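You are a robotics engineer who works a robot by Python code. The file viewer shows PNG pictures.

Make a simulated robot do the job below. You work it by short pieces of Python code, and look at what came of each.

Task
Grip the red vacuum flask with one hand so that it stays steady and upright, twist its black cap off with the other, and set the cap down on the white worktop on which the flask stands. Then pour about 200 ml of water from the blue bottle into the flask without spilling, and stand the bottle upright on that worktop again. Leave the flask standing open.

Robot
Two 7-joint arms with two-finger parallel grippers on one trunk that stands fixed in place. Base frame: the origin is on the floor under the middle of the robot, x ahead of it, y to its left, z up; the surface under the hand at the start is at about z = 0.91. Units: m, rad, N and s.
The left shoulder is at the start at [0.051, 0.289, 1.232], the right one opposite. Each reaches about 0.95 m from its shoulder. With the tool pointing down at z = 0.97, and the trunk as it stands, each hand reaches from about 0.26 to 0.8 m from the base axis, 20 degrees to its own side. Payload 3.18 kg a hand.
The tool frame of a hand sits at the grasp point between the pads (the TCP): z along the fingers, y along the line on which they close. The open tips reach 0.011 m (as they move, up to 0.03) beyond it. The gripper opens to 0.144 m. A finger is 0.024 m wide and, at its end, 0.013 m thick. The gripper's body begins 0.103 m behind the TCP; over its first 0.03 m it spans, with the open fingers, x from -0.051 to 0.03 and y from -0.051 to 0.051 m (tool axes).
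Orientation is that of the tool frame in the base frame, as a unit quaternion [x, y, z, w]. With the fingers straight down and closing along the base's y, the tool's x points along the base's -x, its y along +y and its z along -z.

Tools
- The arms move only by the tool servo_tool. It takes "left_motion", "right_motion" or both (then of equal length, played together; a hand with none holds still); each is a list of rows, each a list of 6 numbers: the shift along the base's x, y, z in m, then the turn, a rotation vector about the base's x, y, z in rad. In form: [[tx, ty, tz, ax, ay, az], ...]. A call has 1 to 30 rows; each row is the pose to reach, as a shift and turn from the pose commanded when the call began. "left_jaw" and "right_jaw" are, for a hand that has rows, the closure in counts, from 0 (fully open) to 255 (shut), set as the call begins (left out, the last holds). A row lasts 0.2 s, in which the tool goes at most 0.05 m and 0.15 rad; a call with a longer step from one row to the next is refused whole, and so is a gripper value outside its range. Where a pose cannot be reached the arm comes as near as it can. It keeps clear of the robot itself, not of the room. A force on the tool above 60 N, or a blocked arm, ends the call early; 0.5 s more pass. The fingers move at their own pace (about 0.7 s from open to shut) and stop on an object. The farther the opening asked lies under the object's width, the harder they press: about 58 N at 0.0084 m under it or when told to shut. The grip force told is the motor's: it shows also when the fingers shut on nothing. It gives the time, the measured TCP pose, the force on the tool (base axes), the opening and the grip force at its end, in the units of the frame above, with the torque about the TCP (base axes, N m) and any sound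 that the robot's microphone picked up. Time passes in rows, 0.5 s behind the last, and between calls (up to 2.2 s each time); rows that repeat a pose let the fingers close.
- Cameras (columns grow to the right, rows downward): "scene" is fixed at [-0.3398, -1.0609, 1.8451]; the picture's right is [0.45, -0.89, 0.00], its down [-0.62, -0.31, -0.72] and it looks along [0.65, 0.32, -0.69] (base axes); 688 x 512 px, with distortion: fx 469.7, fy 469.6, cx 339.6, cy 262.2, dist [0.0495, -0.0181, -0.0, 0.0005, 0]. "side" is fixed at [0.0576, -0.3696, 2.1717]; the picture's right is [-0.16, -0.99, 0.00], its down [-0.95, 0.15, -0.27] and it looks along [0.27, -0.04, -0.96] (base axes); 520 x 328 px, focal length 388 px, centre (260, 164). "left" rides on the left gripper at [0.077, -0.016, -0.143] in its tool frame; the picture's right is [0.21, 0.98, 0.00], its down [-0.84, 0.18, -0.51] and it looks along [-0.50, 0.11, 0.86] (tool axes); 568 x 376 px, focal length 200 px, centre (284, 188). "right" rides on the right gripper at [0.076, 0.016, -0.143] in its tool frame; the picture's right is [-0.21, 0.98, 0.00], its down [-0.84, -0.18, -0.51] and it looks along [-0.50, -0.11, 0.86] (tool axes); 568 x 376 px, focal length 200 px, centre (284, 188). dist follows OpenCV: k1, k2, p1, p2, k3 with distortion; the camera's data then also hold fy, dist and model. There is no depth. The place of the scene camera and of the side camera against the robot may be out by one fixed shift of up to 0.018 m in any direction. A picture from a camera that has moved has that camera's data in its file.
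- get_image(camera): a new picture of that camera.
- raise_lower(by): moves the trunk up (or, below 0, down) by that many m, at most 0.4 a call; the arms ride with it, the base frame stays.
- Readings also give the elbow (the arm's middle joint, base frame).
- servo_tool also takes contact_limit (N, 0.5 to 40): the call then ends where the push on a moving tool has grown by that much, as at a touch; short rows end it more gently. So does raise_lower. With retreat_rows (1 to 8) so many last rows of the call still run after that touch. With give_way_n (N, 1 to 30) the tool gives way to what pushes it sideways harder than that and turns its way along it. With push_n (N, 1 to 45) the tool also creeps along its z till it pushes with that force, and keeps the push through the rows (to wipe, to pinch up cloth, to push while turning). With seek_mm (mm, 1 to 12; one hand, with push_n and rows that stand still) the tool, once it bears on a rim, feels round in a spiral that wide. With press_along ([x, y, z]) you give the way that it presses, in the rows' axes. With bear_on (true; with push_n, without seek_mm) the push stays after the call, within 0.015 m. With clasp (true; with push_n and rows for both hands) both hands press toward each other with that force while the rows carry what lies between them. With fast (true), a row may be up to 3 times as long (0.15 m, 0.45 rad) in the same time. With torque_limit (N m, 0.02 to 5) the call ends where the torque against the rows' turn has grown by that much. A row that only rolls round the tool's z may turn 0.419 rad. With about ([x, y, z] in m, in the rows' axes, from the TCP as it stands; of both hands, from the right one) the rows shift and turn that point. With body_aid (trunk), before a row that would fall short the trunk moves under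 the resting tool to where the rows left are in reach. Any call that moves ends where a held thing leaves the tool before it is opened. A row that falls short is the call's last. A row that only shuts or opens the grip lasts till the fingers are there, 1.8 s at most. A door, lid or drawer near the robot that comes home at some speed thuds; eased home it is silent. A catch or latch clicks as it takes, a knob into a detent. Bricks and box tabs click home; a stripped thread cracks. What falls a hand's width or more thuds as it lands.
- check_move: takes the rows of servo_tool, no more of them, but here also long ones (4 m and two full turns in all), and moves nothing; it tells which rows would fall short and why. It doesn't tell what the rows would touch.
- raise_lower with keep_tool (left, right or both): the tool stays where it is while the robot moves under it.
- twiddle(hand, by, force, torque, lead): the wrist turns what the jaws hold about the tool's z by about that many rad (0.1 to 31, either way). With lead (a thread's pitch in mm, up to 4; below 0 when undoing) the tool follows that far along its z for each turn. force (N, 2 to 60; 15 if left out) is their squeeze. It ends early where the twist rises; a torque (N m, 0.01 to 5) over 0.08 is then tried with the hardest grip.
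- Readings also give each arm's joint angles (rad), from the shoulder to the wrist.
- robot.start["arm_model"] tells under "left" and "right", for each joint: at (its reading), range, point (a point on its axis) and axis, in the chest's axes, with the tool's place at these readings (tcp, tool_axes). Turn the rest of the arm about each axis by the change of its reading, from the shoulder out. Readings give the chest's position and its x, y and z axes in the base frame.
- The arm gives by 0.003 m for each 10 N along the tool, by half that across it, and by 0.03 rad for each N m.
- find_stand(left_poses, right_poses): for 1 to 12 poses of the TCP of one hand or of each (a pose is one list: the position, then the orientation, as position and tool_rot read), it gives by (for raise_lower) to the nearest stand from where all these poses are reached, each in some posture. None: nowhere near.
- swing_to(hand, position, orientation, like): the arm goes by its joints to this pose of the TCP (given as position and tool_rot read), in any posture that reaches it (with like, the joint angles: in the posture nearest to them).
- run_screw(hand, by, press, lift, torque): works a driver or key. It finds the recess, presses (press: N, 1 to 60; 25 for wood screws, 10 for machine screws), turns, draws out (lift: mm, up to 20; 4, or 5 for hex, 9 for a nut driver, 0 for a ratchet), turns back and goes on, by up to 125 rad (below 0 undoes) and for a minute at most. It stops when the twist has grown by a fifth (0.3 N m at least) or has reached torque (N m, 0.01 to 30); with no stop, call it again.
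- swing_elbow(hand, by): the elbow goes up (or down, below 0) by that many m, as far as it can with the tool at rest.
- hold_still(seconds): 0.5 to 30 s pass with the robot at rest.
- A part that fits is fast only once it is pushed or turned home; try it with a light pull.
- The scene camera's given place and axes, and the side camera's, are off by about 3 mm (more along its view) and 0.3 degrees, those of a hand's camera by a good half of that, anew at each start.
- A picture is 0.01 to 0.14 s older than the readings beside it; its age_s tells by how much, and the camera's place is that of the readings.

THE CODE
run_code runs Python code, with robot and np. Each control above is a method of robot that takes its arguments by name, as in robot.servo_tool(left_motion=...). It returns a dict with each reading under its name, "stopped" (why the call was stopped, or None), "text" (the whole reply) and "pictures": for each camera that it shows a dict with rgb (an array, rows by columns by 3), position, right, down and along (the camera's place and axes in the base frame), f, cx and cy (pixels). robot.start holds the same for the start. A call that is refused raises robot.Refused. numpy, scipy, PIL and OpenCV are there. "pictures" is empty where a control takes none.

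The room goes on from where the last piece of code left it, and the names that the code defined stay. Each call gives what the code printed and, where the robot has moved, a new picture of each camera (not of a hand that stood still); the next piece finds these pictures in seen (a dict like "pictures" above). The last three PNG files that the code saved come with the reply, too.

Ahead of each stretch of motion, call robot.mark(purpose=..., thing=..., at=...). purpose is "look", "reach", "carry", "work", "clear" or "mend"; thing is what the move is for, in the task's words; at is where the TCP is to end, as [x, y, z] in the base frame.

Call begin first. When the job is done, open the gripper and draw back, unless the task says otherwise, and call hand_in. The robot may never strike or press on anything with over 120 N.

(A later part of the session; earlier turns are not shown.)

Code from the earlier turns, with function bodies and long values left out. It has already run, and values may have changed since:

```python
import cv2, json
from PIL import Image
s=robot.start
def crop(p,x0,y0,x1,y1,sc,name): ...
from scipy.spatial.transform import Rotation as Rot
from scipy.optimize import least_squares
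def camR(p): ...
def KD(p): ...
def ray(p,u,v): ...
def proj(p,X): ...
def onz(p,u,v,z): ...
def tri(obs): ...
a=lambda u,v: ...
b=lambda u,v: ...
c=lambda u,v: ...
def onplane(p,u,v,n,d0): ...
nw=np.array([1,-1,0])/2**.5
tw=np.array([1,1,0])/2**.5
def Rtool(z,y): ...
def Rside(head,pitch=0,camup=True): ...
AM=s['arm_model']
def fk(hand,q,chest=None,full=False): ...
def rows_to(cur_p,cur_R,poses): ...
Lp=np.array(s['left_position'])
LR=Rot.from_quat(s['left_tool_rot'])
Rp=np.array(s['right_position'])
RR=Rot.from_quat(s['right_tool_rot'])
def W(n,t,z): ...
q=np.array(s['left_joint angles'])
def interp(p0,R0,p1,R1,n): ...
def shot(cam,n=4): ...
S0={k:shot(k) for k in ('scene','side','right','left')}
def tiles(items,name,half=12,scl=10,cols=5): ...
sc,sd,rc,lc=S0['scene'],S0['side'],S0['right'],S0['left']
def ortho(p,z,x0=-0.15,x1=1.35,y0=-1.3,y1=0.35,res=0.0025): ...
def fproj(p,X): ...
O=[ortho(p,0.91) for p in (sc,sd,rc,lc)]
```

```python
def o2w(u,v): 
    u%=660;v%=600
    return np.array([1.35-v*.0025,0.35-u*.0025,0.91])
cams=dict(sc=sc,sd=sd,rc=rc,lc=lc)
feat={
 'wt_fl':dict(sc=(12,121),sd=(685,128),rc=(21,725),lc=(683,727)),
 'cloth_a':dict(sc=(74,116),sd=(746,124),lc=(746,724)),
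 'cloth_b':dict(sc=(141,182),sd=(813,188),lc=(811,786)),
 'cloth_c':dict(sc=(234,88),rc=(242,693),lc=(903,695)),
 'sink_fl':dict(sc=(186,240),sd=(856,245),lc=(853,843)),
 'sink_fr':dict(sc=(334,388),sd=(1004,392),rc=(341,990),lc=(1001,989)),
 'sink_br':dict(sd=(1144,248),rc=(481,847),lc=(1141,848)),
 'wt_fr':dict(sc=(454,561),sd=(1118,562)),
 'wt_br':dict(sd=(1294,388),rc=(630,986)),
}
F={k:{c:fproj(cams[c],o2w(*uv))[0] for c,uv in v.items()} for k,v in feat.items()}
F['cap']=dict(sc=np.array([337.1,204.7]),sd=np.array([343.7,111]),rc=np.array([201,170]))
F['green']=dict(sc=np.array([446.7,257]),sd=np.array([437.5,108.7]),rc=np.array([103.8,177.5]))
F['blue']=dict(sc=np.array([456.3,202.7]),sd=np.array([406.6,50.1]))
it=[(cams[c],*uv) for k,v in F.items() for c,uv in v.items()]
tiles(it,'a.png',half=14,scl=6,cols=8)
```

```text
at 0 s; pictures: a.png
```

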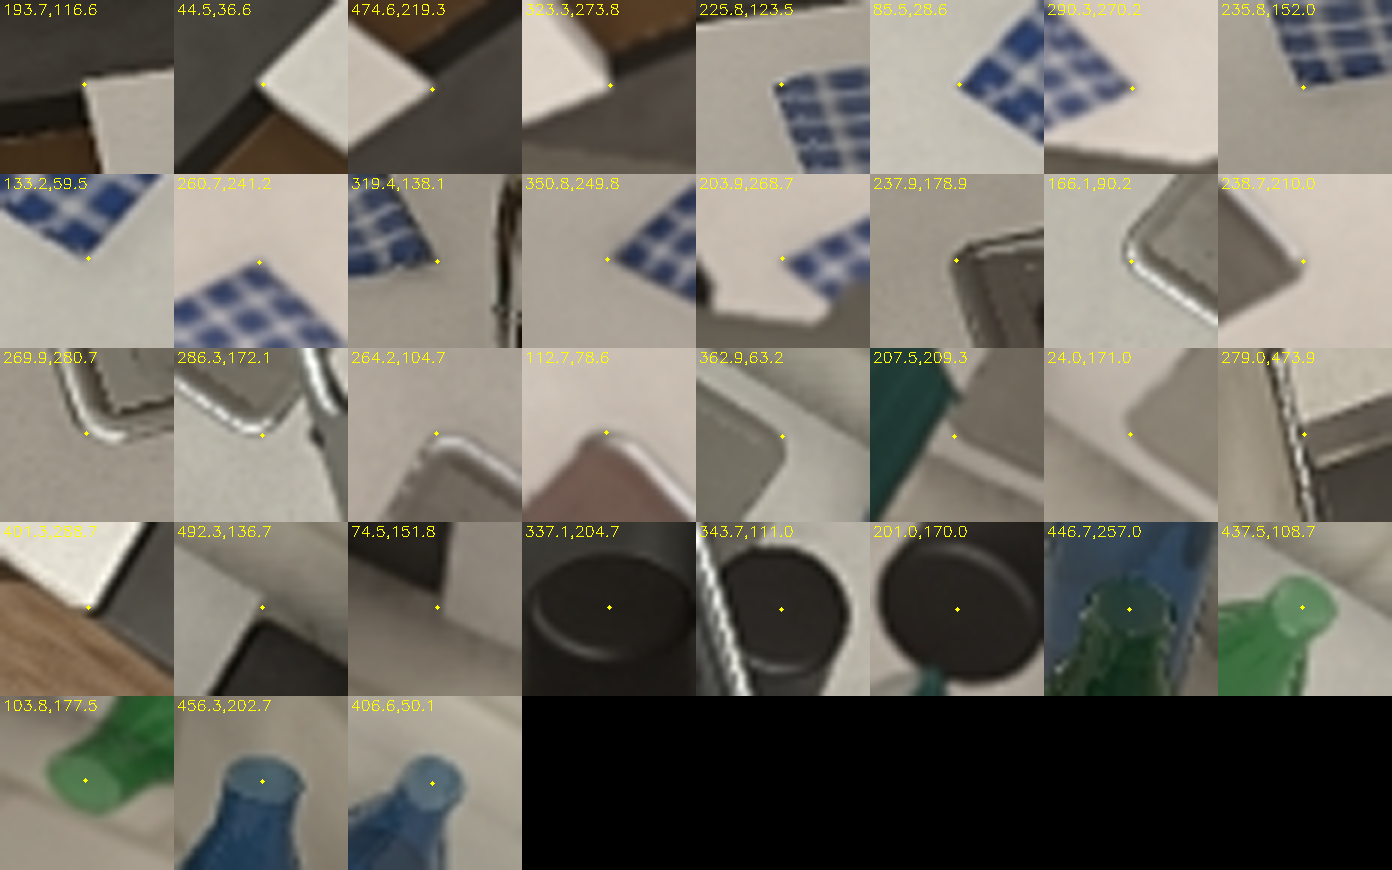

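```python
F['wt_fl']=dict(sc=(193.6,115.8),sd=(44.0,36.3),rc=(474.6,219),lc=(323.5,274.2))
F['cloth_a']['sc']=(224.6,123.3);F['cloth_b']['sc']=(235.6,152.5);F['cloth_b']['sd']=(133,59.8);F['cloth_b']['lc']=(260.5,240.7);F['cloth_c']['rc']=(351.2,249.6);F['cloth_c']['lc']=(203.5,269)
F['sink_fl']=dict(sc=(237.8,177.8),sd=(165.2,88.2),lc=(238.8,211))
F['sink_fr']=dict(sc=(271,281.5),sd=(285.5,172),rc=(265,104.7),lc=(112,78.4))
F['sink_br']=dict(sd=(363,64),rc=(207.3,208),lc=(23.4,168.8))
F['wt_fr']=dict(sc=(278.6,473.3),sd=(401.8,289))
F['wt_br']=dict(sd=(492.8,134.8),rc=(75,153))
F['cap']['rc']=(201,170.5)
names=list(F); cn=['sc','sd','rc','lc']
def adj(p,dt,dr):
    q=dict(p); R=Rot.from_rotvec(dr); q['position']=np.array(p['position'])+dt
    for k in ('right','down','along'): q[k]=R.apply(np.array(p[k]))
    q['cx']=p['cx']-.5;q['cy']=p['cy']-.5
    return q
X0=np.array([tri([(cams[c],*uv) for c,uv in F[k].items()])[0] for k in names])
def unpack(x):
    return {c:adj(cams[c],x[3+6*i:6+6*i]+(x[:3] if i<2 else 0),x[6+6*i:9+6*i]) for i,c in enumerate(cn)},x[27],x[28:].reshape(-1,3)
def res(x):
    C,zt,X=unpack(x); r=list(x[:3]/0.012)+[(zt-0.91)/0.004]
    for i in range(4):
        k=1 if i<2 else .6; r+=list(x[3+6*i:6+6*i]/(0.0025*k))+list(x[6+6*i:9+6*i]/(0.004*k))
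    for k,Xk in zip(names,X):
        for c,uv in F[k].items(): r+=list((fproj(C[c],Xk)[0]-uv)/(0.8 if k.startswith('sink') else 0.5))
        if k.startswith('wt'): r.append((Xk[2]-zt)/0.0005)
        if k[:4] in('clot','sink'): r.append((Xk[2]-zt-0.002)/0.0015)
    return np.array(r)
o=least_squares(res,np.r_[np.zeros(27),0.91,X0.ravel()]);C,zt,X=unpack(o.x);xb=o.x
print(o.cost,xb[:3],xb[3:27].reshape(4,6),zt)
for k,Xk in zip(names,X): print(k,Xk,round(Xk@nw,4),round(Xk@tw,4))
def overlay(p,shapes,box,scl,gain=1.0):
    x0,y0,x1,y1=box
    im=cv2.resize(np.clip(p['rgb'][y0:y1,x0:x1]*gain,0,255).astype(np.uint8),None,fx=scl,fy=scl,interpolation=cv2.INTER_CUBIC).copy()
    for S in shapes:
        uv=(fproj(p,S)-[x0,y0]+.5)*scl
        for u,v in uv:
            if abs(u)<5000 and abs(v)<5000: cv2.circle(im,(int(u),int(v)),1,(255,255,0),-1)
    return im
def circ(c,r,R=None,n=48):
    t=np.linspace(0,2*np.pi,n,endpoint=False);Q=np.c_[r*np.cos(t),r*np.sin(t),0*t]
    return np.array(c)+(Q if R is None else R.apply(Q))
def hcat(ims,name):
    h=max(i.shape[0] for i in ims); Image.fromarray(np.hstack([np.pad(i,((0,h-i.shape[0]),(0,0),(0,0))) for i in ims])).save(name)
ct=X[names.index('cap')];bt=X[names.index('blue')]
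fl=[circ([ct[0],ct[1],z],r) for z,r in [(zt,.036),(ct[2]-.065,.0365),(ct[2]-.003,.032)]]
hcat([overlay(C['sc'],fl,(310,190,365,300),7,1.5),overlay(C['rc'],fl,(180,120,245,190),7,1.5),overlay(C['lc'],fl,(0,70,85,135),5,1.2)],'a.png')
bl=[circ([bt[0],bt[1],z],r) for z,r in [(zt,.036),(zt+.145,.035),(bt[2],.016)]]
hcat([overlay(C['sc'],bl,(420,190,480,285),9,1.5),overlay(C['sd'],bl,(365,35,425,105),11,1.2)],'b.png')
```

```text
6.689566832133734 [ 0.0075  0.0061 -0.0049] [[ 0.0002 -0.0003 -0.0002 -0.0038  0.0021 -0.003 ]
 [ 0.0001  0.0006 -0.      0.0026 -0.0005  0.0002]
 [ 0.     -0.0005 -0.0003 -0.0004  0.0008 -0.0003]
 [-0.0001  0.0005  0.0001 -0.0002 -0.0001  0.001 ]] 0.9116779215109743
wt_fl [1.0353 0.2959 0.9117] 0.5229 0.9413
cloth_a [1.0395 0.1401 0.9141] 0.636 0.8341
cloth_b [ 0.8801 -0.0253  0.9136] 0.6402 0.6044
cloth_c [ 1.113  -0.2537  0.9139] 0.9664 0.6076
sink_fl [ 0.7466 -0.1293  0.9136] 0.6194 0.4365
sink_fr [ 0.3764 -0.4989  0.9137] 0.619 -0.0866
sink_br [ 0.7251 -0.8472  0.9135] 1.1118 -0.0863
wt_fr [-0.0483 -0.7858  0.9116] 0.5215 -0.5898
wt_br [ 0.3904 -1.2244  0.9117] 1.1419 -0.5897
cap [ 0.4564 -0.6596  1.1731] 0.7891 -0.1436
green [ 0.433  -0.9357  1.1416] 0.9679 -0.3555
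blue [ 0.6315 -0.8987  1.1416] 1.082 -0.189
at 0 s; pictures: a.png, b.png
```

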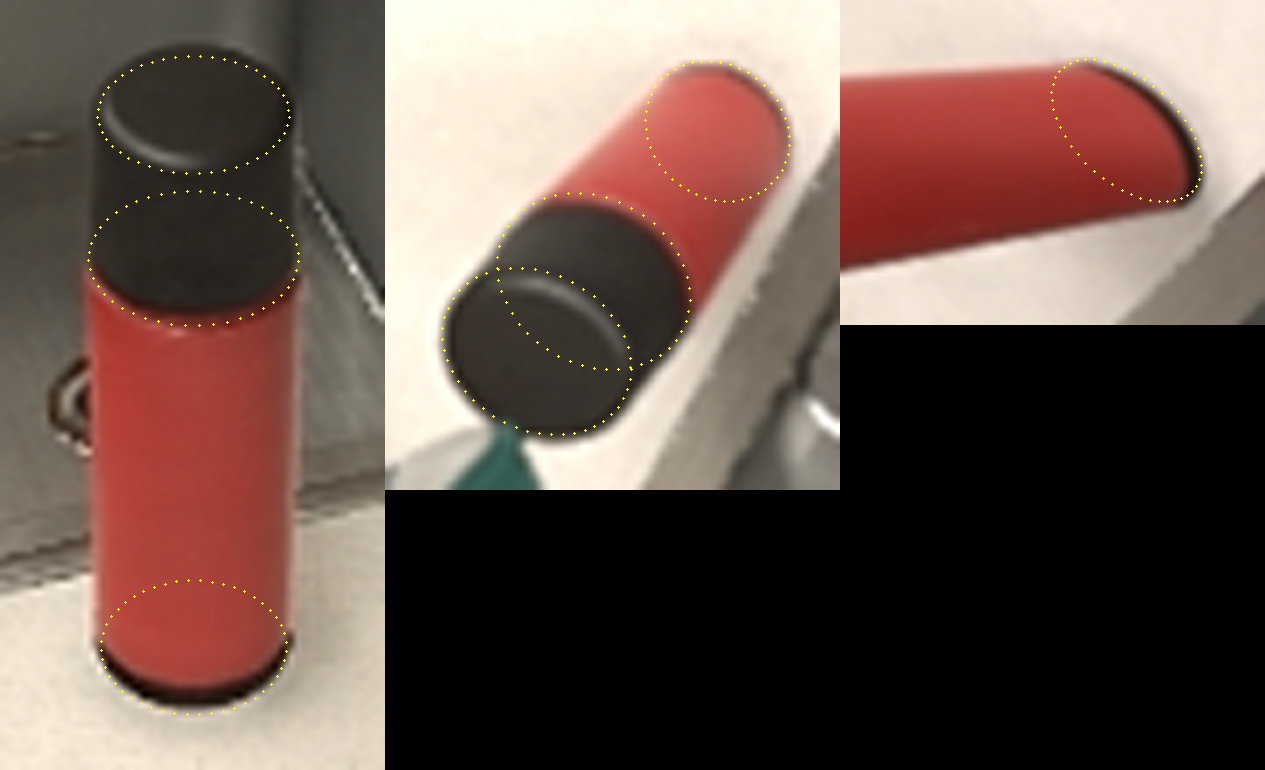

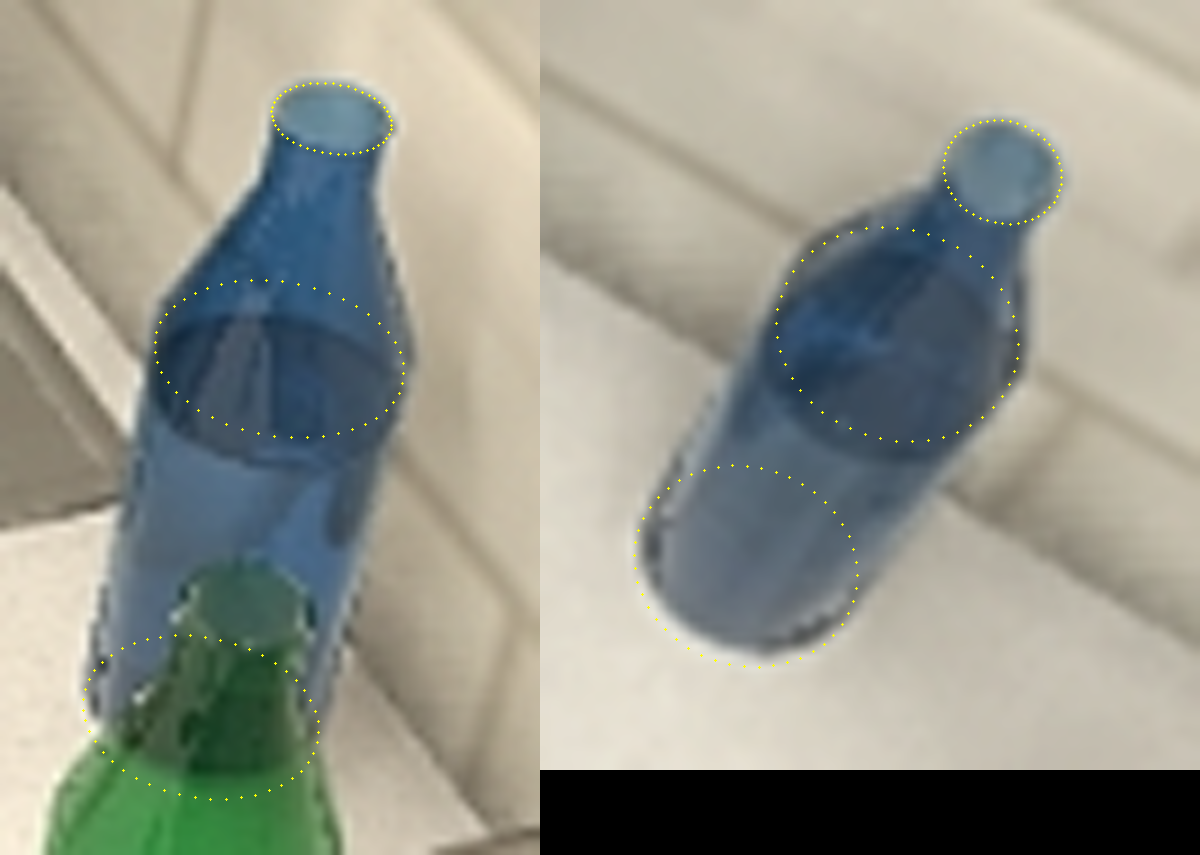

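```python
CA=np.array(s['chest axes']).T
MOD={h:dict(p=np.array(AM[h]['point']),a=np.array(AM[h]['axis'])/np.linalg.norm(AM[h]['axis'],axis=1)[:,None],at=np.array(AM[h]['at']),lim=np.array(AM[h]['range']),tcp=np.array(AM[h]['tcp']),T=Rot.from_matrix(np.array(AM[h]['tool_axes']).T).as_matrix()) for h in AM}
CH=np.array(s['chest position'])
def fkj(h,q):
    m=MOD[h];R=CA.copy();t=CH.copy();pts=np.zeros((7,3));axs=np.zeros((7,3))
    for i in range(7):
        p=m['p'][i];pts[i]=R@p+t;axs[i]=R@m['a'][i]
        Ri=cv2.Rodrigues(m['a'][i]*(q[i]-m['at'][i]))[0];t=R@(p-Ri@p)+t;R=R@Ri
    tcp=R@m['tcp']+t
    return tcp,R@m['T'],pts,axs
def ik(h,q0,p,R,it=40,elbow=None,centre=0.0):
    q=np.array(q0,float);Rm=R.as_matrix();lim=MOD[h]['lim']
    for k in range(it):
        tcp,RT,pts,axs=fkj(h,q)
        e=np.r_[p-tcp,0.3*cv2.Rodrigues(Rm@RT.T)[0][:,0]]
        J=np.r_[np.cross(axs,tcp-pts).T,0.3*axs.T]
        Ji=J.T@np.linalg.inv(J@J.T+1e-5*np.eye(6));dq=Ji@e
        if k<it-6:
            N=np.eye(7)-Ji@J
            if elbow is not None:
                Je=np.cross(axs,pts[3]-pts).T;Je[:,3:]=0;dq+=N@(Je.T@(elbow-pts[3]))*10
            if centre: dq-=centre*N@(((q-lim.mean(1))/(np.ptp(lim,axis=1)/2))**5)
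        elif np.linalg.norm(e)<1e-4: break
        n=np.abs(dq).max()
        if n>0.4: dq*=0.4/n
        q=np.clip(q+dq,lim[:,0],lim[:,1])
    return q,np.linalg.norm(e),pts[3]
rng=np.random.default_rng(0)
def sols(h,p,R,n=60):
    lim=MOD[h]['lim'];out=[]
    for i in range(n):
        q,e,el=ik(h,rng.uniform(lim[:,0],lim[:,1]),np.array(p),R)
        if e<1e-3 and not any(np.abs(q-o[0]).max()<0.45 for o in out): out.append((q,el))
    return sorted(out,key=lambda o:(o[0][5]>0,o[1][2]))
def Rdown(yaw): return Rot.from_rotvec([0,0,np.radians(yaw)])*Rot.from_quat([0,1,0,0])
F0=np.array([0.4564,-0.6596]);B0=np.array([0.6315,-0.8987]);FS=W(0.568,0.08,0)[:2];print(FS)
def Rpour(head,tilt,pitch=0):
    h=np.radians(head);return Rot.from_rotvec(-np.radians(tilt)*np.array([np.cos(h),np.sin(h),0]))*Rside(head,pitch)
for n,p,R in [('A',[*F0,1.145],Rdown(0)),('B',[*FS,1.145],Rdown(0)),('Bup',[*FS,1.23],Rdown(0)),('C',[.3,-.75,.945],Rdown(0)),('D',[*B0,1.01],Rside(-40,10)),('E0',[FS[0]+.06,FS[1]-.11,1.08],Rside(30,10)),('E1',[FS[0]+.07,FS[1]-.12,1.18],Rpour(30,90,10)),('G',[*FS,1.05],Rside(30,10)),('H',[*F0,1.05],Rside(20,10))]:
    print(n)
    for q,el in sols('right',p,R): print('  ',q.round(2),el.round(2))
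```

```text
-1.84  1.96 -1.91  2.09 -2.95] [ 0.23 -0.59  1.34]
   [ 2.7   0.8  -2.57  1.96 -1.4   1.58 -2.91] [ 0.19 -0.54  1.46]
Bup
   [ 1.89  0.96 -1.26  1.82 -2.52  2.86  2.82] [ 0.27 -0.57  1.31]
C
   [-0.23  1.    0.83  1.63  2.27 -2.86  0.89] [ 0.03 -0.61  1.05]
   [ 0.98  0.36  1.27  1.63  0.33 -2.86 -0.45] [ 0.33 -0.45  1.05]
   [-0.68  1.17  0.95  1.63  2.09 -2.26  0.55] [-0.01 -0.63  1.13]
   [-1.15  1.26  1.2   1.63  2.09 -1.96  0.41] [-0.02 -0.64  1.19]
   [ 1.89  1.87 -1.88  1.63  2.1  -1.91  0.39] [-0.02 -0.65  1.2 ]
   [ 1.15  1.86 -1.38  1.63  2.15 -1.61  0.25] [-0.01 -0.65  1.27]
   [ 0.1   2.08 -0.85  1.63  2.46 -1.06 -0.12] [ 0.06 -0.62  1.39]
   [ 2.16  0.47  2.04  1.63 -1.92 -1.04 -1.46] [ 0.32 -0.48  1.39]
   [-0.63  2.49 -0.93  1.63 -2.65 -0.77 -1.1 ] [ 0.23 -0.53  1.44]
   [-0.25  1.    0.83  1.63  2.86  2.82  1.48] [ 0.03 -0.61  1.06]
   [1.1  0.33 1.35 1.63 1.01 2.55 0.3 ] [ 0.35 -0.44  1.08]
   [-0.53  1.12  0.89  1.63 -2.86  2.4   1.93] [-0.   -0.63  1.11]
   [ 2.24  1.92 -2.09  1.63 -2.5   2.1   2.18] [-0.02 -0.64  1.16]
   [-1.15  1.26  1.2   1.63 -2.33  1.96  2.27] [-0.02 -0.64  1.19]
   [ 1.13  1.86 -1.37  1.63 -1.93  1.6   2.44] [-0.01 -0.65  1.27]
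   [ 0.3   2.   -0.91  1.63 -1.44  1.19  2.49] [ 0.03 -0.63  1.36]
   [2.08 0.43 1.99 1.63 0.75 1.13 1.03] [ 0.34 -0.47  1.37]
   [ 2.76  0.81  2.29  1.63 -0.47  0.77  2.06] [ 0.16 -0.57  1.44]
   [-0.58  2.46 -0.91  1.63 -0.    0.76  1.72] [ 0.22 -0.54  1.44]
D
   [ 0.62  0.45  0.84  1.14  0.51 -0.63  2.77] [ 0.25 -0.47  0.99]
   [ 0.36  0.77  0.35  1.14  0.31 -0.49 -2.67] [ 0.17 -0.55  1.01]
   [ 0.99  0.28  1.36  1.14  0.5  -0.79  2.12] [ 0.34 -0.42  1.05]
   [ 0.42  1.23 -0.48  1.14 -0.09 -0.5  -1.41] [ 0.13 -0.63  1.12]
   [ 1.31  0.28  1.79  1.14  0.4  -0.88  1.65] [ 0.38 -0.42  1.14]
   [ 1.09  1.36 -1.49  1.14 -0.18 -0.58 -0.89] [ 0.15 -0.64  1.18]
   [ 1.62  0.41  2.22  1.14  0.25 -0.92  1.17] [ 0.38 -0.46  1.23]
   [ 1.83  1.26 -2.57  1.14 -0.18 -0.67 -0.44] [ 0.18 -0.63  1.24]
   [-1.14  2.11  0.04  1.14 -0.11 -0.77  0.  ] [ 0.24 -0.6   1.28]
   [ 0.5   1.27 -0.64  1.14  2.76  0.52  1.59] [ 0.13 -0.63  1.13]
   [ 1.4   1.35 -1.91  1.14  2.65  0.61  2.09] [ 0.16 -0.64  1.2 ]
   [ 1.81  1.27 -2.53  1.14  2.62  0.67  2.34] [ 0.18 -0.63  1.24]
   [ 1.69  0.47  2.32  1.14  2.86  0.92 -2.58] [ 0.37 -0.47  1.25]
E0
   [ 0.49  0.01  1.03  2.11  2.09 -2.51 -3.  ] [ 0.24 -0.32  0.92]
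   [-0.22  0.66  0.63  2.11  1.91 -1.12  2.81] [ 0.01 -0.53  0.96]
   [-0.55  0.97  0.62  2.11  2.04 -0.64  2.57] [-0.03 -0.6   1.06]
   [-1.15  1.26  0.93  2.11  2.83 -0.27  1.75] [-0.02 -0.64  1.18]
   [ 1.97  1.88 -2.2   2.11  2.86 -0.27  1.71] [-0.02 -0.64  1.18]
   [ 1.63  1.83 -1.94  2.11 -2.86 -0.26  1.2 ] [-0.01 -0.65  1.22]
   [ 1.18  1.81 -1.58  2.11 -2.38 -0.32  0.78] [ 0.   -0.65  1.25]
   [ 2.01  0.12  2.22  2.11  0.21 -2.78  1.65] [ 0.39 -0.36  1.36]
   [-0.43  2.33 -0.61  2.11 -1.18 -1.28  0.51] [ 0.18 -0.57  1.44]
   [ 2.65  0.76  2.53  2.11 -1.12 -1.37  0.54] [ 0.19 -0.55  1.44]
   [ 2.39  0.48  2.45  2.11 -0.75 -1.85  0.8 ] [ 0.28 -0.47  1.44]
   [ 0.22  0.21  0.84  2.11 -2.48  1.95 -1.36] [ 0.15 -0.39  0.89]
   [ 0.61 -0.05  1.12  2.11  2.86  2.84 -2.2 ] [ 0.27 -0.3   0.94]
   [-0.17  0.61  0.65  2.11 -1.91  1.21 -0.97] [ 0.03 -0.51  0.94]
   [ 2.84  2.4  -2.52  2.11 -1.75  0.99 -0.91] [-0.   -0.55  0.98]
   [-0.66  1.05  0.65  2.11 -1.28  0.53 -0.95] [-0.03 -0.61  1.09]
   [ 1.62  1.83 -1.93  2.11  0.16  0.26 -2.09] [-0.01 -0.65  1.22]
   [ 1.11  1.81 -1.52  2.11  0.66  0.34 -2.57] [ 0.   -0.65  1.26]
   [1.99 0.1  2.21 2.11 0.85 2.86 2.29] [ 0.39 -0.35  1.36]
   [-0.33  2.23 -0.61  2.11  1.23  1.12  2.99] [ 0.14 -0.59  1.42]
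   [-0.66  2.57 -0.66  2.11  1.24  1.68  2.82] [ 0.25 -0.5   1.45]
E1
   [ 0.06  0.47  0.71  2.25  1.67 -1.29  1.54] [ 0.09 -0.47  0.92]
   [ 0.69 -0.05  1.05  2.25  1.9  -2.42  1.75] [ 0.29 -0.3   0.96]
   [ 2.05  1.93 -2.09  2.25  1.25 -0.05  1.74] [-0.03 -0.64  1.17]
   [ 1.96  1.92 -2.03  2.25  0.31 -0.02  2.68] [-0.03 -0.64  1.18]
   [ 1.94  1.91 -2.02  2.25 -0.29 -0.02 -3.  ] [-0.03 -0.64  1.19]
   [ 1.04  1.88 -1.32  2.25 -1.38 -0.35 -1.62] [-0.02 -0.64  1.28]
   [ 0.45  1.99 -0.9   2.25 -1.27 -0.64 -1.47] [ 0.02 -0.63  1.36]
   [ 2.18  0.04  2.19  2.25  0.46 -2.86  0.3 ] [ 0.36 -0.33  1.42]
   [ 2.34  0.16  2.28  2.25 -0.03 -2.44 -0.19] [ 0.32 -0.37  1.46]
   [-0.28  2.47 -0.67  2.25 -0.86 -1.45 -1.04] [ 0.15 -0.53  1.49]
   [ 0.34  0.2   0.84  2.25 -2.51  1.79 -2.66] [ 0.19 -0.38  0.91]
   [ 0.03  0.5   0.7   2.25 -2.16  1.24 -2.3 ] [ 0.08 -0.48  0.92]
   [ 2.97  2.43 -2.48  2.25 -1.99  0.9  -2.11] [ 0.03 -0.54  0.97]
   [-0.62  1.05  0.76  2.25 -1.77  0.36 -1.84] [-0.03 -0.61  1.09]
   [-1.13  1.22  1.08  2.25 -2.1   0.03 -1.23] [-0.03 -0.64  1.18]
   [ 1.99  1.92 -2.05  2.25 -2.22  0.02 -1.09] [-0.03 -0.64  1.18]
   [ 1.96  1.92 -2.03  2.25 -2.86  0.02 -0.45] [-0.03 -0.64  1.18]
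   [ 1.94  1.91 -2.02  2.25  2.82  0.02  0.16] [-0.03 -0.64  1.19]
   [ 1.75  1.89 -1.88  2.25  1.74  0.09  1.23] [-0.03 -0.64  1.21]
   [ 1.05  1.88 -1.33  2.25  1.59  0.35  1.34] [-0.02 -0.64  1.28]
   [ 0.58  1.95 -0.98  2.25  1.55  0.56  1.34] [ 0.01 -0.64  1.34]
   [2.18 0.04 2.19 2.25 1.01 2.86 0.85] [ 0.36 -0.33  1.42]
   [-0.06  2.27 -0.68  2.25  1.49  1.12  1.31] [ 0.09 -0.58  1.45]
G
   [-0.29  0.3   0.59  2.45  1.67 -1.26  2.92] [-0.02 -0.41  0.9 ]
   [ 0.44 -0.38  1.13  2.45  2.31 -2.86 -2.82] [ 0.21 -0.18  0.92]
   [-0.76  0.94  0.52  2.45  1.34 -0.36  3.  ] [-0.07 -0.59  1.07]
   [-0.91  1.08  0.57  2.45  1.03 -0.18 -3.  ] [-0.06 -0.62  1.12]
   [-1.04  1.16  0.64  2.45  0.31 -0.1  -2.29] [-0.05 -0.63  1.15]
   [ 1.98  1.93 -2.43  2.45 -0.48 -0.11 -1.47] [-0.04 -0.64  1.17]
   [ 0.65  1.79 -1.31  2.45 -1.19 -0.52 -0.44] [ 0.03 -0.65  1.28]
   [ 0.14  1.86 -0.88  2.45 -1.16 -0.69 -0.32] [ 0.06 -0.64  1.32]
   [ 2.02  0.06  2.45  2.45  0.29 -2.86  1.36] [ 0.39 -0.33  1.37]
   [-0.48  2.21 -0.51  2.45 -0.98 -1.23 -0.01] [ 0.17 -0.59  1.4 ]
   [ 2.21  0.32  2.56  2.45 -0.38 -2.2   0.68] [ 0.34 -0.42  1.41]
   [ 0.22 -0.25  0.94  2.45 -2.86  2.31 -1.69] [ 0.15 -0.22  0.89]
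   [ 0.44 -0.38  1.12  2.45  2.86  2.85 -2.26] [ 0.21 -0.18  0.92]
   [-0.48  0.58  0.51  2.45 -2.02  0.85 -0.69] [-0.06 -0.5   0.96]
   [-0.87  1.04  0.55  2.45 -2.1   0.22 -0.09] [-0.06 -0.61  1.1 ]
   [-1.04  1.16  0.64  2.45 -2.86  0.1   0.78] [-0.05 -0.63  1.15]
   [ 2.1   1.99 -2.5   2.45 -2.86  0.1   0.78] [-0.05 -0.63  1.15]
   [-1.11  1.19  0.69  2.45  2.86  0.1   1.35] [-0.04 -0.63  1.16]
   [ 1.93  1.91 -2.39  2.45  2.38  0.13  1.84] [-0.04 -0.64  1.18]
   [ 1.55  1.82 -2.09  2.45  1.89  0.27  2.29] [-0.01 -0.65  1.22]
   [ 1.06  1.79 -1.66  2.45  1.75  0.41  2.4 ] [ 0.01 -0.65  1.25]
   [2.06 0.12 2.48 2.45 0.98 2.66 2.05] [ 0.38 -0.35  1.38]
   [-0.46  2.19 -0.52  2.45  1.49  1.2   2.46] [ 0.17 -0.59  1.4 ]
   [-0.76  2.57 -0.52  2.45  1.35  1.77  2.38] [ 0.28 -0.5   1.43]
H
   [ 0.36  0.39  1.26  1.71  2.13 -2.32  3.  ] [ 0.17 -0.45  0.93]
   [ 0.59  0.33  1.39  1.71  2.33 -2.86 -2.95] [ 0.24 -0.44  0.96]
   [ 2.4   2.24 -2.21  1.71  2.56 -0.92  2.16] [-0.08 -0.59  1.07]
   [-0.82  0.94  0.93  1.71  2.64 -0.87  2.08] [-0.08 -0.6   1.09]
   [ 0.59  1.94 -1.38  1.71 -1.99 -0.97  0.9 ] [-0.   -0.64  1.32]
   [ 2.15  0.7   2.18  1.71 -0.44 -2.3   1.29] [ 0.28 -0.54  1.36]
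   [ 2.97  1.07  2.13  1.71 -1.45 -1.37  0.83] [ 0.1  -0.62  1.38]
   [-0.32  2.12 -0.97  1.71 -1.33 -1.48  0.85] [ 0.12 -0.61  1.39]
   [ 2.44  0.85  2.21  1.71 -0.91 -1.88  1.  ] [ 0.21 -0.58  1.39]
   [ 0.42  0.37  1.29  1.71 -2.86  2.43 -1.95] [ 0.19 -0.45  0.93]
   [-0.19  0.62  1.01  1.71 -1.84  1.51 -1.4 ] [ 0.01 -0.52  0.95]
   [-0.6   0.83  0.93  1.71 -1.28  1.04 -1.4 ] [-0.06 -0.57  1.04]
   [ 2.43  2.25 -2.21  1.71 -1.12  0.95 -1.45] [-0.07 -0.59  1.06]
   [-1.01  1.01  0.97  1.71 -0.68  0.78 -1.67] [-0.08 -0.61  1.13]
   [ 1.86  2.04 -2.08  1.71 -0.32  0.72 -1.92] [-0.08 -0.63  1.18]
   [1.89 0.57 2.1  1.71 0.81 2.86 2.41] [ 0.33 -0.51  1.31]
   [-0.96  2.42 -0.96  1.71  1.02  2.25  2.78] [ 0.27 -0.55  1.36]
at 0 s; pictures: none, as the robot has not moved
```

```python
FS=W(0.568,0.11,0)[:2];print(FS)
def follow(h,q,poses,n=6,show=True,**kw):
    p0,R0,_,_=fkj(h,q);R0=Rot.from_matrix(R0)
    for p,R in poses:
        worst=0
        for pp,RRr in interp(p0,R0,p,R,n):
            q,e,el=ik(h,q,pp,RRr,it=14,**kw);worst=max(worst,e)
        p0,R0=np.array(p),R
        if show: print(np.array(p).round(3),q.round(2),el.round(2),round(worst,4))
    return q
path=[([*F0,1.24],Rdown(0)),([*F0,1.145],Rdown(0)),([*F0,1.18],Rdown(0)),([*FS,1.18],Rdown(0)),([*FS,1.145],Rdown(0)),([*FS,1.225],Rdown(0)),([.36,-.55,1.2],Rdown(0)),([.3,-.7,.945],Rdown(0))]
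for dz in (0,0.055):
    CH=np.array(s['chest position'])+[0,0,dz]; print(dz); follow('right',s['right_joint angles'],path,centre=0.05)
CH=np.array(s['chest position'])
print(robot.check_move(right_motion=rows_to(Rp,RR,path))['text'])
for hd in (-60,-70):
    RL=Rside(hd,0);zl=RL.apply([0,0,1]);G=np.array([*FS,1.05])
    lp=[(G-0.12*zl+[0,0,.02],RL),(G,RL)]
    follow('left',s['left_joint angles'],lp,n=12,centre=0.05)
    print(robot.check_move(left_motion=rows_to(Lp,LR,lp))['text'])
```

```text
[ 0.4794 -0.3239]
0
[ 0.456 -0.66   1.24 ] [-0.25  2.16  0.26  1.24 -1.75  2.12  2.27] [ 0.13 -0.59  1.43] 0.0
[ 0.456 -0.66   1.145] [-0.24  2.04  0.18  1.42 -1.71  1.88  2.48] [ 0.12 -0.61  1.39] 0.0
[ 0.456 -0.66   1.18 ] [-0.22  2.13  0.13  1.36 -1.63  1.9   2.42] [ 0.13 -0.6   1.42] 0.0
[ 0.479 -0.324  1.18 ] [-0.3   2.57  0.3   1.86 -0.94  1.36  3.  ] [ 0.17 -0.48  1.52] 0.0566
[ 0.479 -0.324  1.145] [-0.32  2.57  0.23  1.91 -0.86  1.2   3.  ] [ 0.18 -0.48  1.52] 0.0675
[ 0.479 -0.324  1.225] [-0.28  2.57  0.38  1.77 -1.03  1.55  3.  ] [ 0.17 -0.48  1.52] 0.0635
[ 0.36 -0.55  1.2 ] [ 0.25  2.32 -0.21  1.9  -1.38  1.73  2.71] [ 0.02 -0.56  1.48] 0.0209
[ 0.3   -0.7    0.945] [ 0.45  2.   -0.96  1.81 -1.6   1.23  2.67] [ 0.01 -0.63  1.36] 0.0
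0.055
[ 0.456 -0.66   1.24 ] [-0.25  2.05  0.27  1.35 -1.79  2.03  2.39] [ 0.13 -0.61  1.45] 0.0
[ 0.456 -0.66   1.145] [-0.28  1.95  0.18  1.48 -1.76  1.79  2.56] [ 0.12 -0.62  1.41] 0.0
[ 0.456 -0.66   1.18 ] [-0.24  2.04  0.13  1.44 -1.67  1.81  2.52] [ 0.12 -0.61  1.44] 0.0
[ 0.479 -0.324  1.18 ] [-0.34  2.57  0.2   1.94 -0.83  1.12  3.  ] [ 0.19 -0.48  1.57] 0.0769
[ 0.479 -0.324  1.145] [-0.38  2.57  0.14  1.99 -0.73  0.96  3.  ] [ 0.2  -0.48  1.56] 0.0821
[ 0.479 -0.324  1.225] [-0.3   2.57  0.27  1.87 -0.91  1.31  3.  ] [ 0.17 -0.48  1.57] 0.0789
[ 0.36 -0.55  1.2 ] [ 0.18  2.39 -0.34  1.98 -1.25  1.45  2.78] [ 0.04 -0.55  1.55] 0.0417
[ 0.3   -0.7    0.945] [ 0.16  1.99 -0.89  1.78 -1.46  0.97  2.73] [ 0.05 -0.63  1.41] 0.0
right hand would fall short: row 4, 5, 6 (row 4: joint 1, 7 at its end (1 is at the shoulder); short by 0.053 m and 0.0 rad; another posture of the arm reaches the last pose; with body_aid the robot looks for a place from which the rows are in reach)
[ 0.419 -0.22   1.07 ] [ 0.07 -0.2  -0.82  2.08 -2.86  0.87 -0.56] [0.1  0.2  0.88] 0.0691
[ 0.479 -0.324  1.05 ] [ 0.18 -0.4  -0.77  1.62 -2.86  0.65 -0.67] [0.13 0.13 0.91] 0.0474
every row is in reach
[ 0.438 -0.211  1.07 ] [ 0.56  0.15 -1.06  2.   -2.84  0.59  0.01] [0.26 0.32 0.93] 0.0
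[ 0.479 -0.324  1.05 ] [ 0.5  -0.22 -0.94  1.57 -2.63  0.54 -0.45] [0.23 0.18 0.93] 0.0
every row is in reach
at 0 s; pictures: scene, side
```

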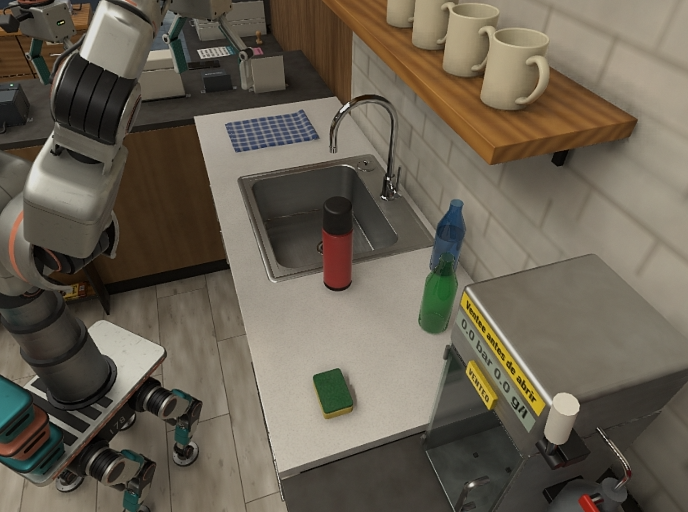

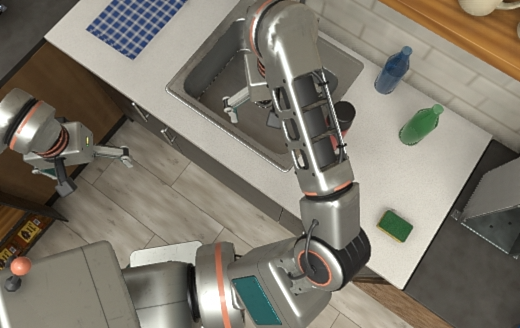

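```python
for tt in (0.05,0.08,0.11):
  FS=W(0.568,tt,0)[:2]
  for y0,y1 in ((0,45),(20,20),(30,30),(45,45),(70,70)):
    path=[([*F0,1.24],Rdown(y0)),([*F0,1.145],Rdown(y0)),([*F0,1.175],Rdown(y0)),([*FS,1.175],Rdown(y1)),([*FS,1.145],Rdown(y1)),([*FS,1.147],Rdown(y1+120)),([*FS,1.149],Rdown(y1+240)),([*FS,1.19],Rdown(y1+240)),([*FS,1.21],Rdown(y1+240)),([*FS,1.23],Rdown(y1+240))]
    rows=rows_to(Rp,RR,path)
    print(tt,y0,y1,robot.check_move(right_motion=rows)['text'][:200])
FS=W(0.568,0.08,0)[:2]
for z in (1.145,1.21):
    print(z)
    for q,el in sols('right',[*FS,z],Rdown(45),80): print('  ',q.round(2),el.round(2))
print('left')
for q,el in sols('left',[*FS,1.05],Rside(-65,0),60): print('  ',q.round(2),el.round(2))
```

```text
0.05 0 45 right hand would fall short: row 7, 8, 9, 10 (row 7: joint 1, 7 at its end (1 is at the shoulder); short by 0.002 m and 1.501 rad; another posture of the arm reaches the last pose; with body_aid the r
0.05 20 20 right hand would fall short: row 7, 8, 9, 10 (row 7: joint 1, 7 at its end (1 is at the shoulder); short by 0.0 m and 1.937 rad; another posture of the arm reaches the last pose; with body_aid the rob
0.05 30 30 right hand would fall short: row 7, 8, 9, 10 (row 7: joint 1, 7 at its end (1 is at the shoulder); short by 0.001 m and 1.763 rad; another posture of the arm reaches the last pose; with body_aid the r
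0.05 45 45 right hand would fall short: row 7, 8, 9, 10 (row 7: joint 1, 7 at its end (1 is at the shoulder); short by 0.002 m and 1.501 rad; another posture of the arm reaches the last pose; with body_aid the r
0.05 70 70 right hand would fall short: row 6, 7, 8, 9, 10 (row 6: joint 1, 7 at its end (1 is at the shoulder); short by 0.002 m and 3.159 rad; another posture of the arm reaches the last pose; with body_aid th
0.08 0 45 right hand would fall short: row 7, 8, 9, 10 (row 7: joint 1, 7 at its end (1 is at the shoulder); short by 0.001 m and 1.553 rad; another posture of the arm reaches the last pose; with body_aid the r
0.08 20 20 right hand would fall short: row 7, 8, 9, 10 (row 7: joint 1, 7 at its end (1 is at the shoulder); short by 0.002 m and 1.99 rad; another posture of the arm reaches the last pose; with body_aid the ro
0.08 30 30 right hand would fall short: row 7, 8, 9, 10 (row 7: joint 1, 7 at its end (1 is at the shoulder); short by 0.002 m and 1.798 rad; another posture of the arm reaches the last pose; with body_aid the r
0.08 45 45 right hand would fall short: row 7, 8, 9, 10 (row 7: joint 1, 7 at its end (1 is at the shoulder); short by 0.001 m and 1.553 rad; another posture of the arm reaches the last pose; with body_aid the r
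0.08 70 70 right hand would fall short: row 6, 7, 8, 9, 10 (row 6: joint 1, 7 at its end (1 is at the shoulder); short by 0.001 m and 3.211 rad; another posture of the arm reaches the last pose; with body_aid th
0.11 0 45 right hand would fall short: row 7, 8, 9, 10 (row 7: joint 1, 7 at its end (1 is at the shoulder); short by 0.001 m and 1.588 rad; another posture of the arm reaches the last pose; with body_aid the r
0.11 20 20 right hand would fall short: row 7, 8, 9, 10 (row 7: joint 1, 7 at its end (1 is at the shoulder); short by 0.001 m and 2.007 rad; another posture of the arm reaches the last pose; with body_aid the r
0.11 30 30 right hand would fall short: row 7, 8, 9, 10 (row 7: joint 1, 7 at its end (1 is at the shoulder); short by 0.001 m and 1.85 rad; another posture of the arm reaches the last pose; with body_aid the ro
0.11 45 45 right hand would fall short: row 7, 8, 9, 10 (row 7: joint 1, 7 at its end (1 is at the shoulder); short by 0.001 m and 1.588 rad; another posture of the arm reaches the last pose; with body_aid the r
0.11 70 70 right hand would fall short: row 6, 7, 8, 9, 10 (row 6: joint 2, 7 at its end (1 is at the shoulder); short by 0.002 m and 3.246 rad; another posture of the arm reaches the last pose; with body_aid th
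1.145
   [ 1.63  1.02 -1.15  1.96  2.86 -2.62  1.29] [ 0.27 -0.58  1.26]
   [-1.12  2.09  1.49  1.96  2.68 -2.21  0.93] [ 0.24 -0.59  1.32]
   [ 2.19  1.04 -1.86  1.96  2.65 -2.08  0.82] [ 0.23 -0.59  1.35]
   [-0.55  2.24  0.76  1.96  2.64 -1.72  0.52] [ 0.2  -0.56  1.43]
   [ 2.7   0.8  -2.57  1.96  2.68 -1.58  0.38] [ 0.19 -0.54  1.46]
   [ 1.5   0.98 -0.99  1.96 -2.7   2.86  2.07] [ 0.28 -0.58  1.23]
   [-1.15  2.09  1.54  1.96 -2.06  2.24  2.49] [ 0.24 -0.59  1.31]
   [-0.61  2.21  0.84  1.96 -1.62  1.79  2.6 ] [ 0.21 -0.57  1.41]
   [ 2.7   0.8  -2.57  1.96 -1.4   1.58  2.59] [ 0.19 -0.54  1.46]
   [-0.3   2.57  0.3   1.96 -1.08  1.33  2.49] [ 0.17 -0.48  1.52]
1.21
   [-0.83  2.16  1.29  1.86  2.84 -2.23  0.88] [ 0.23 -0.58  1.38]
   [ 2.43  0.96 -2.01  1.86  2.82 -2.12  0.77] [ 0.21 -0.57  1.4 ]
   [-0.33  2.42  0.55  1.86  2.86 -1.7   0.34] [ 0.17 -0.52  1.49]
   [ 1.88  0.99 -1.3   1.86 -2.38  2.7   2.18] [ 0.26 -0.58  1.31]
   [-0.45  2.31  0.75  1.86 -1.49  1.85  2.47] [ 0.19 -0.54  1.46]
   [ 2.8   0.74 -2.57  1.86 -1.34  1.72  2.45] [ 0.17 -0.52  1.49]
left
   [ 0.33 -0.35 -0.91  1.58  0.53 -0.58  3.  ] [0.18 0.14 0.92]
   [ 0.5  -0.24 -1.06  1.58  0.32 -0.51 -2.86] [0.23 0.17 0.93]
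   [ 0.8  -0.13 -1.35  1.58 -0.1  -0.53 -2.04] [0.31 0.21 0.99]
   [ 1.03 -0.1  -1.57  1.58 -0.28 -0.62 -1.52] [0.36 0.22 1.05]
   [ 1.74 -0.35 -2.24  1.58 -0.2  -1.1  -0.33] [0.38 0.14 1.27]
   [ 0.27 -0.4  -0.85  1.58 -2.86  0.62 -0.59] [0.16 0.13 0.92]
   [ 0.98 -0.1  -1.52  1.58  2.59  0.6   1.19] [0.35 0.22 1.03]
   [ 1.71 -0.33 -2.21  1.58  2.34  1.08  2.19] [0.39 0.15 1.26]
at 0 s; pictures: scene, side
```

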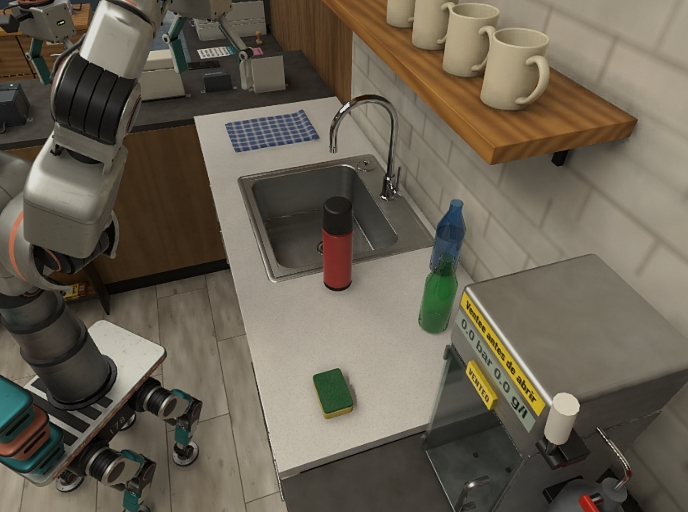

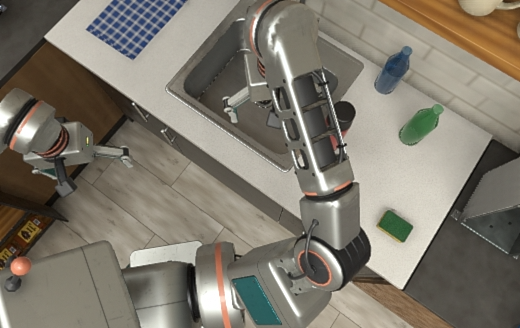

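```python
def rows_to(cur_p,cur_R,poses):
    out=[];prev=np.zeros(3)
    for p,R in poses:
        rv=(R*cur_R.inv()).as_rotvec();n=np.linalg.norm(rv)
        if n>1e-6:
            rv=min([rv*(n+2*np.pi*k)/n for k in (-2,-1,0,1)],key=lambda v:np.linalg.norm(v-prev))
        prev=rv;out.append([float(v) for v in np.r_[np.array(p)-cur_p,rv]])
    return out
for tt in (0.08,0.11,0.15):
  FS=W(0.568,tt,0)[:2]
  for y0,y1 in ((20,20),(30,30),(40,40)):
    path=[([*F0,1.24],Rdown(y0)),([*F0,1.145],Rdown(y0)),([*F0,1.175],Rdown(y0)),([*FS,1.175],Rdown(y1)),([*FS,1.145],Rdown(y1)),([*FS,1.147],Rdown(y1+100)),([*FS,1.147],Rdown(y1+200)),([*FS,1.149],Rdown(y1+300)),([*FS,1.19],Rdown(y1+300)),([*FS,1.21],Rdown(y1+300)),([*FS,1.23],Rdown(y1+300))]
    print(tt,y0,y1,robot.check_move(right_motion=rows_to(Rp,RR,path))['text'][:200])
FS=W(0.568,0.11,0)[:2]
for hd,pt in ((-55,0),(-60,0),(-65,0),(-75,0),(-65,15),(-65,25)):
    RL=Rside(hd,pt);zl=RL.apply([0,0,1]);G=np.array([*FS,1.065])
    lp=[(G-0.10*zl,RL),(G,RL)]
    print(hd,pt,robot.check_move(left_motion=rows_to(Lp,LR,lp))['text'])
    follow('left',s['left_joint angles'],lp,n=20,centre=0.0)
    for p,R in lp: print('   like',ik('left',[1.1,-.05,-1.6,1.9,-.3,-.7,-1.5],p,R,centre=0.05))
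```

```text
0.08 20 20 every row is in reach
0.08 30 30 every row is in reach
0.08 40 40 every row is in reach
0.11 20 20 every row is in reach
0.11 30 30 every row is in reach
0.11 40 40 every row is in reach
0.15 20 20 every row is in reach
0.15 30 30 every row is in reach
0.15 40 40 every row is in reach
-55 0 every row is in reach
[ 0.422 -0.242  1.065] [-0.15 -0.4  -0.77  2.02 -2.86  0.85 -0.82] [0.03 0.13 0.91] 0.1429
[ 0.479 -0.324  1.065] [ 0.06 -0.4  -0.74  1.67 -2.86  0.68 -0.68] [0.09 0.13 0.91] 0.0903
   like (array([ 0.9617,  0.0913, -1.5877,  2.0066, -0.1606, -1.0738, -1.5129]), np.float64(2.24280318738829e-07), array([0.3498, 0.2904, 1.0209]))
   like (array([ 1.0272, -0.1084, -1.5555,  1.6419, -0.1962, -0.8883, -1.4915]), np.float64(4.685551577083483e-07), array([0.3577, 0.2179, 1.0453]))
-60 0 every row is in reach
[ 0.429 -0.237  1.065] [ 0.04 -0.27 -0.79  2.   -2.86  0.85 -0.66] [0.09 0.17 0.89] 0.0671
[ 0.479 -0.324  1.065] [ 0.19 -0.4  -0.77  1.64 -2.86  0.69 -0.65] [0.13 0.13 0.92] 0.0396
   like (array([ 1.0188,  0.1496, -1.5945,  1.9984, -0.1791, -0.91  , -1.5122]), np.float64(1.765966037445318e-07), array([0.3607, 0.3117, 1.0385]))
   like (array([ 1.0687, -0.0731, -1.5681,  1.6362, -0.2168, -0.7514, -1.4914]), np.float64(4.033773580098829e-07), array([0.367 , 0.2306, 1.0567]))
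-65 0 every row is in reach
[ 0.437 -0.233  1.065] [ 0.3  -0.07 -0.9   1.97 -2.86  0.74 -0.33] [0.18 0.24 0.89] 0.0219
[ 0.479 -0.324  1.065] [ 0.34 -0.35 -0.83  1.62 -2.83  0.67 -0.56] [0.18 0.14 0.92] 0.0109
   like (array([ 1.0713,  0.1983, -1.6019,  1.9737, -0.2168, -0.7358, -1.5045]), np.float64(1.4014240793291733e-07), array([0.3689, 0.3294, 1.0555]))
   like (array([ 1.1077, -0.0442, -1.5809,  1.6189, -0.2556, -0.6077, -1.4803]), np.float64(3.520944547358733e-07), array([0.3747, 0.241 , 1.0681]))
-75 0 every row is in reach
[ 0.454 -0.227  1.065] [ 0.69  0.17 -1.12  1.88 -2.57  0.45 -0.06] [0.29 0.32 0.96] 0.0
[ 0.479 -0.324  1.065] [ 0.78 -0.08 -1.17  1.55 -2.54  0.37 -0.08] [0.31 0.23 0.98] 0.0
   like (array([ 1.1413,  0.261 , -1.5969,  1.8766, -0.3632, -0.362 , -1.4673]), np.float64(1.0446471407732792e-07), array([0.3776, 0.3521, 1.0796]))
   like (array([ 1.1531, -0.0082, -1.5797,  1.5496, -0.4017, -0.2935, -1.4431]), np.float64(2.926126799308715e-07), array([0.3832, 0.2541, 1.0824]))
-65 15 every row is in reach
[ 0.439 -0.236  1.091] [ 1.07  0.13 -1.36  2.04 -2.86  1.03  0.57] [0.37 0.31 1.06] 0.0911
[ 0.479 -0.324  1.065] [ 1.06 -0.09 -1.37  1.67 -2.86  0.84  0.56] [0.37 0.23 1.06] 0.0919
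   like (array([ 1.3991,  0.1516, -1.6426,  2.0273,  0.4044, -0.9101, -1.5888]), np.float64(1.4412511684877701e-07), array([0.4102, 0.3125, 1.1655]))
   like (array([ 1.3919, -0.0738, -1.6814,  1.6563,  0.3352, -0.7322, -1.6117]), np.float64(4.691526624608576e-07), array([0.4057, 0.2305, 1.1625]))
-65 25 every row is in reach
[ 0.441 -0.242  1.107] [ 1.35  0.09 -1.44  1.98 -2.86  1.1   0.64] [0.41 0.29 1.16] 0.0017
[ 0.479 -0.324  1.065] [ 1.3  -0.11 -1.49  1.62 -2.84  0.92  0.61] [0.4  0.22 1.14] 0.0017
   like (array([ 1.6144,  0.0974, -1.6557,  1.9788,  0.7784, -0.9254, -1.6523]), np.float64(2.0259938697513146e-07), array([0.4169, 0.2927, 1.2433]))
   like (array([ 1.5683, -0.1189, -1.7296,  1.6225,  0.7029, -0.7468, -1.7182]), np.float64(7.848737246043807e-07), array([0.4095, 0.2145, 1.2242]))
at 0 s; pictures: scene, side
```

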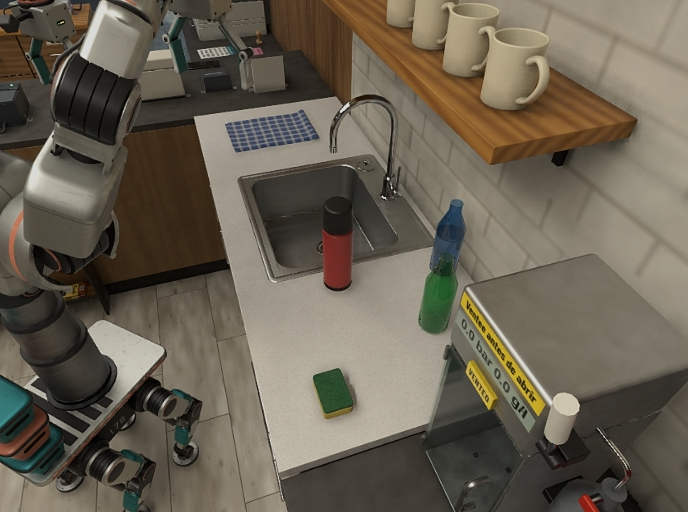

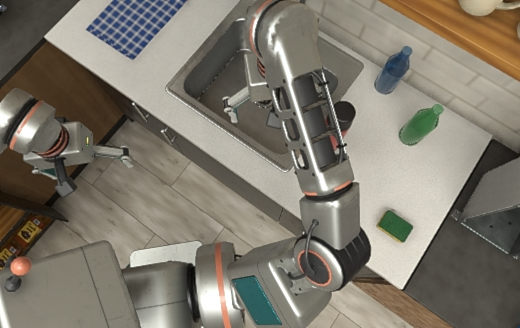

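```python
from scipy.interpolate import PchipInterpolator
CMD={'left':(Lp.copy(),LR),'right':(Rp.copy(),RR)}
def meas(r,h): return np.array(r[h+'_position']),Rot.from_quat(r[h+'_tool_rot'])
def sync(r,h): CMD[h]=meas(r,h)
def plan(h,wps,v=0.04,w=0.13,n=None,rnd=0.12,ease=0.25):
    K=np.vstack([np.zeros(6),rows_to(*CMD[h],wps)])
    cost=lambda A:np.maximum(np.linalg.norm(np.diff(A[:,:3],axis=0),axis=1)/v,np.linalg.norm(np.diff(A[:,3:],axis=0),axis=1)/w)+1e-9
    u=np.r_[0,np.cumsum(cost(K))];uu=np.linspace(0,u[-1],401)
    D=np.array([np.interp(uu,u,K[:,i]) for i in range(6)]).T
    m=int(400*rnd/2)
    if m and len(wps)>1:
        E=np.vstack([2*D[0]-D[m:0:-1],D,2*D[-1]-D[-2:-m-2:-1]]);D=np.array([np.convolve(E[:,i],np.ones(2*m+1)/(2*m+1),'valid') for i in range(6)]).T
    u=np.r_[0,np.cumsum(cost(D))]
    if n is None: n=min(30,max(2,int(np.ceil(u[-1]/(1-ease)))))
    tt=np.linspace(0,1,1001);vel=np.minimum(1,np.minimum(tt,1-tt)/max(ease,1e-3));S=np.r_[0,np.cumsum((vel[1:]+vel[:-1])/2)];S/=S[-1]
    us=np.interp(np.arange(1,n+1)/n,tt,S)*u[-1]
    return np.array([np.interp(us,u,D[:,i]) for i in range(6)]).T.tolist()
def run(left=None,right=None,quiet=False,**kw):
    global last
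    if left is not None: kw['left_motion']=left
    if right is not None: kw['right_motion']=right
    r=last=robot.servo_tool(**kw)
    for h,rows in (('left',left),('right',right)):
        if rows is not None:
            if r['stopped']: sync(r,h)
            else: CMD[h]=(CMD[h][0]+rows[-1][:3],Rot.from_rotvec(rows[-1][3:])*CMD[h][1])
    if not quiet: print(r['text'])
    return r
def cal(name,p):
    if name in ('scene','side'):
        i=('scene','side').index(name); return adj(p,xb[:3]+xb[3+6*i:6+6*i],xb[6+6*i:9+6*i])
    return adj(p,np.zeros(3),np.zeros(3))
def look(name,n=2): return cal(name,shot(name,n))
rows=plan('right',[([F0[0]-.005,F0[1]+.015,1.27],Rdown(28)),([*F0,1.22],Rdown(30))],rnd=0.25)
print(len(rows),robot.check_move(right_motion=rows)['text'])
robot.mark(purpose='reach',thing='red vacuum flask',at=[*map(float,F0),1.147])
r=run(right=rows,right_jaw=60)
```

```text
12 every row is in reach
t: 2.9
left_position: [0.3391, -0.0445, 1.374]
left_tool_rot: [-0.001, 1.0, -0.001, 0.0]
left_wrist_force: [-0.2, -0.3, -0.2]
left_wrist_torque: [0.05, 0.01, 0.02]
left_finger_gap: 0.1438
left_grip_force: 0.1
left_joint angles: [2.473, 0.037, -1.513, 1.328, -1.538, 2.297, -2.541]
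left_elbow: [0.2792, 0.2678, 1.5187]
right_position: [0.4569, -0.6579, 1.2227]
right_tool_rot: [-0.261, 0.965, 0.004, -0.003]
right_wrist_force: [0.2, -1.0, -0.8]
right_wrist_torque: [0.02, -0.03, 0.02]
right_finger_gap: 0.1093
right_grip_force: 0.0
right_joint angles: [-0.297, 2.082, 0.377, 1.264, -1.873, 2.178, 1.756]
right_elbow: [0.137, -0.6014, 1.4015]
right joints allow a turn about the tool's z of: [1.571, -4.712]
trunk travel left (down, up): [-0.311, 0.058]
chest position: [0.0318, -0.0003, 1.2324]
chest axes: [[1.0, 0.0, -0.0059], [0.0, 1.0, 0.0001], [0.0059, -0.0001, 1.0]]
at 3 s; pictures: scene, right, side
```

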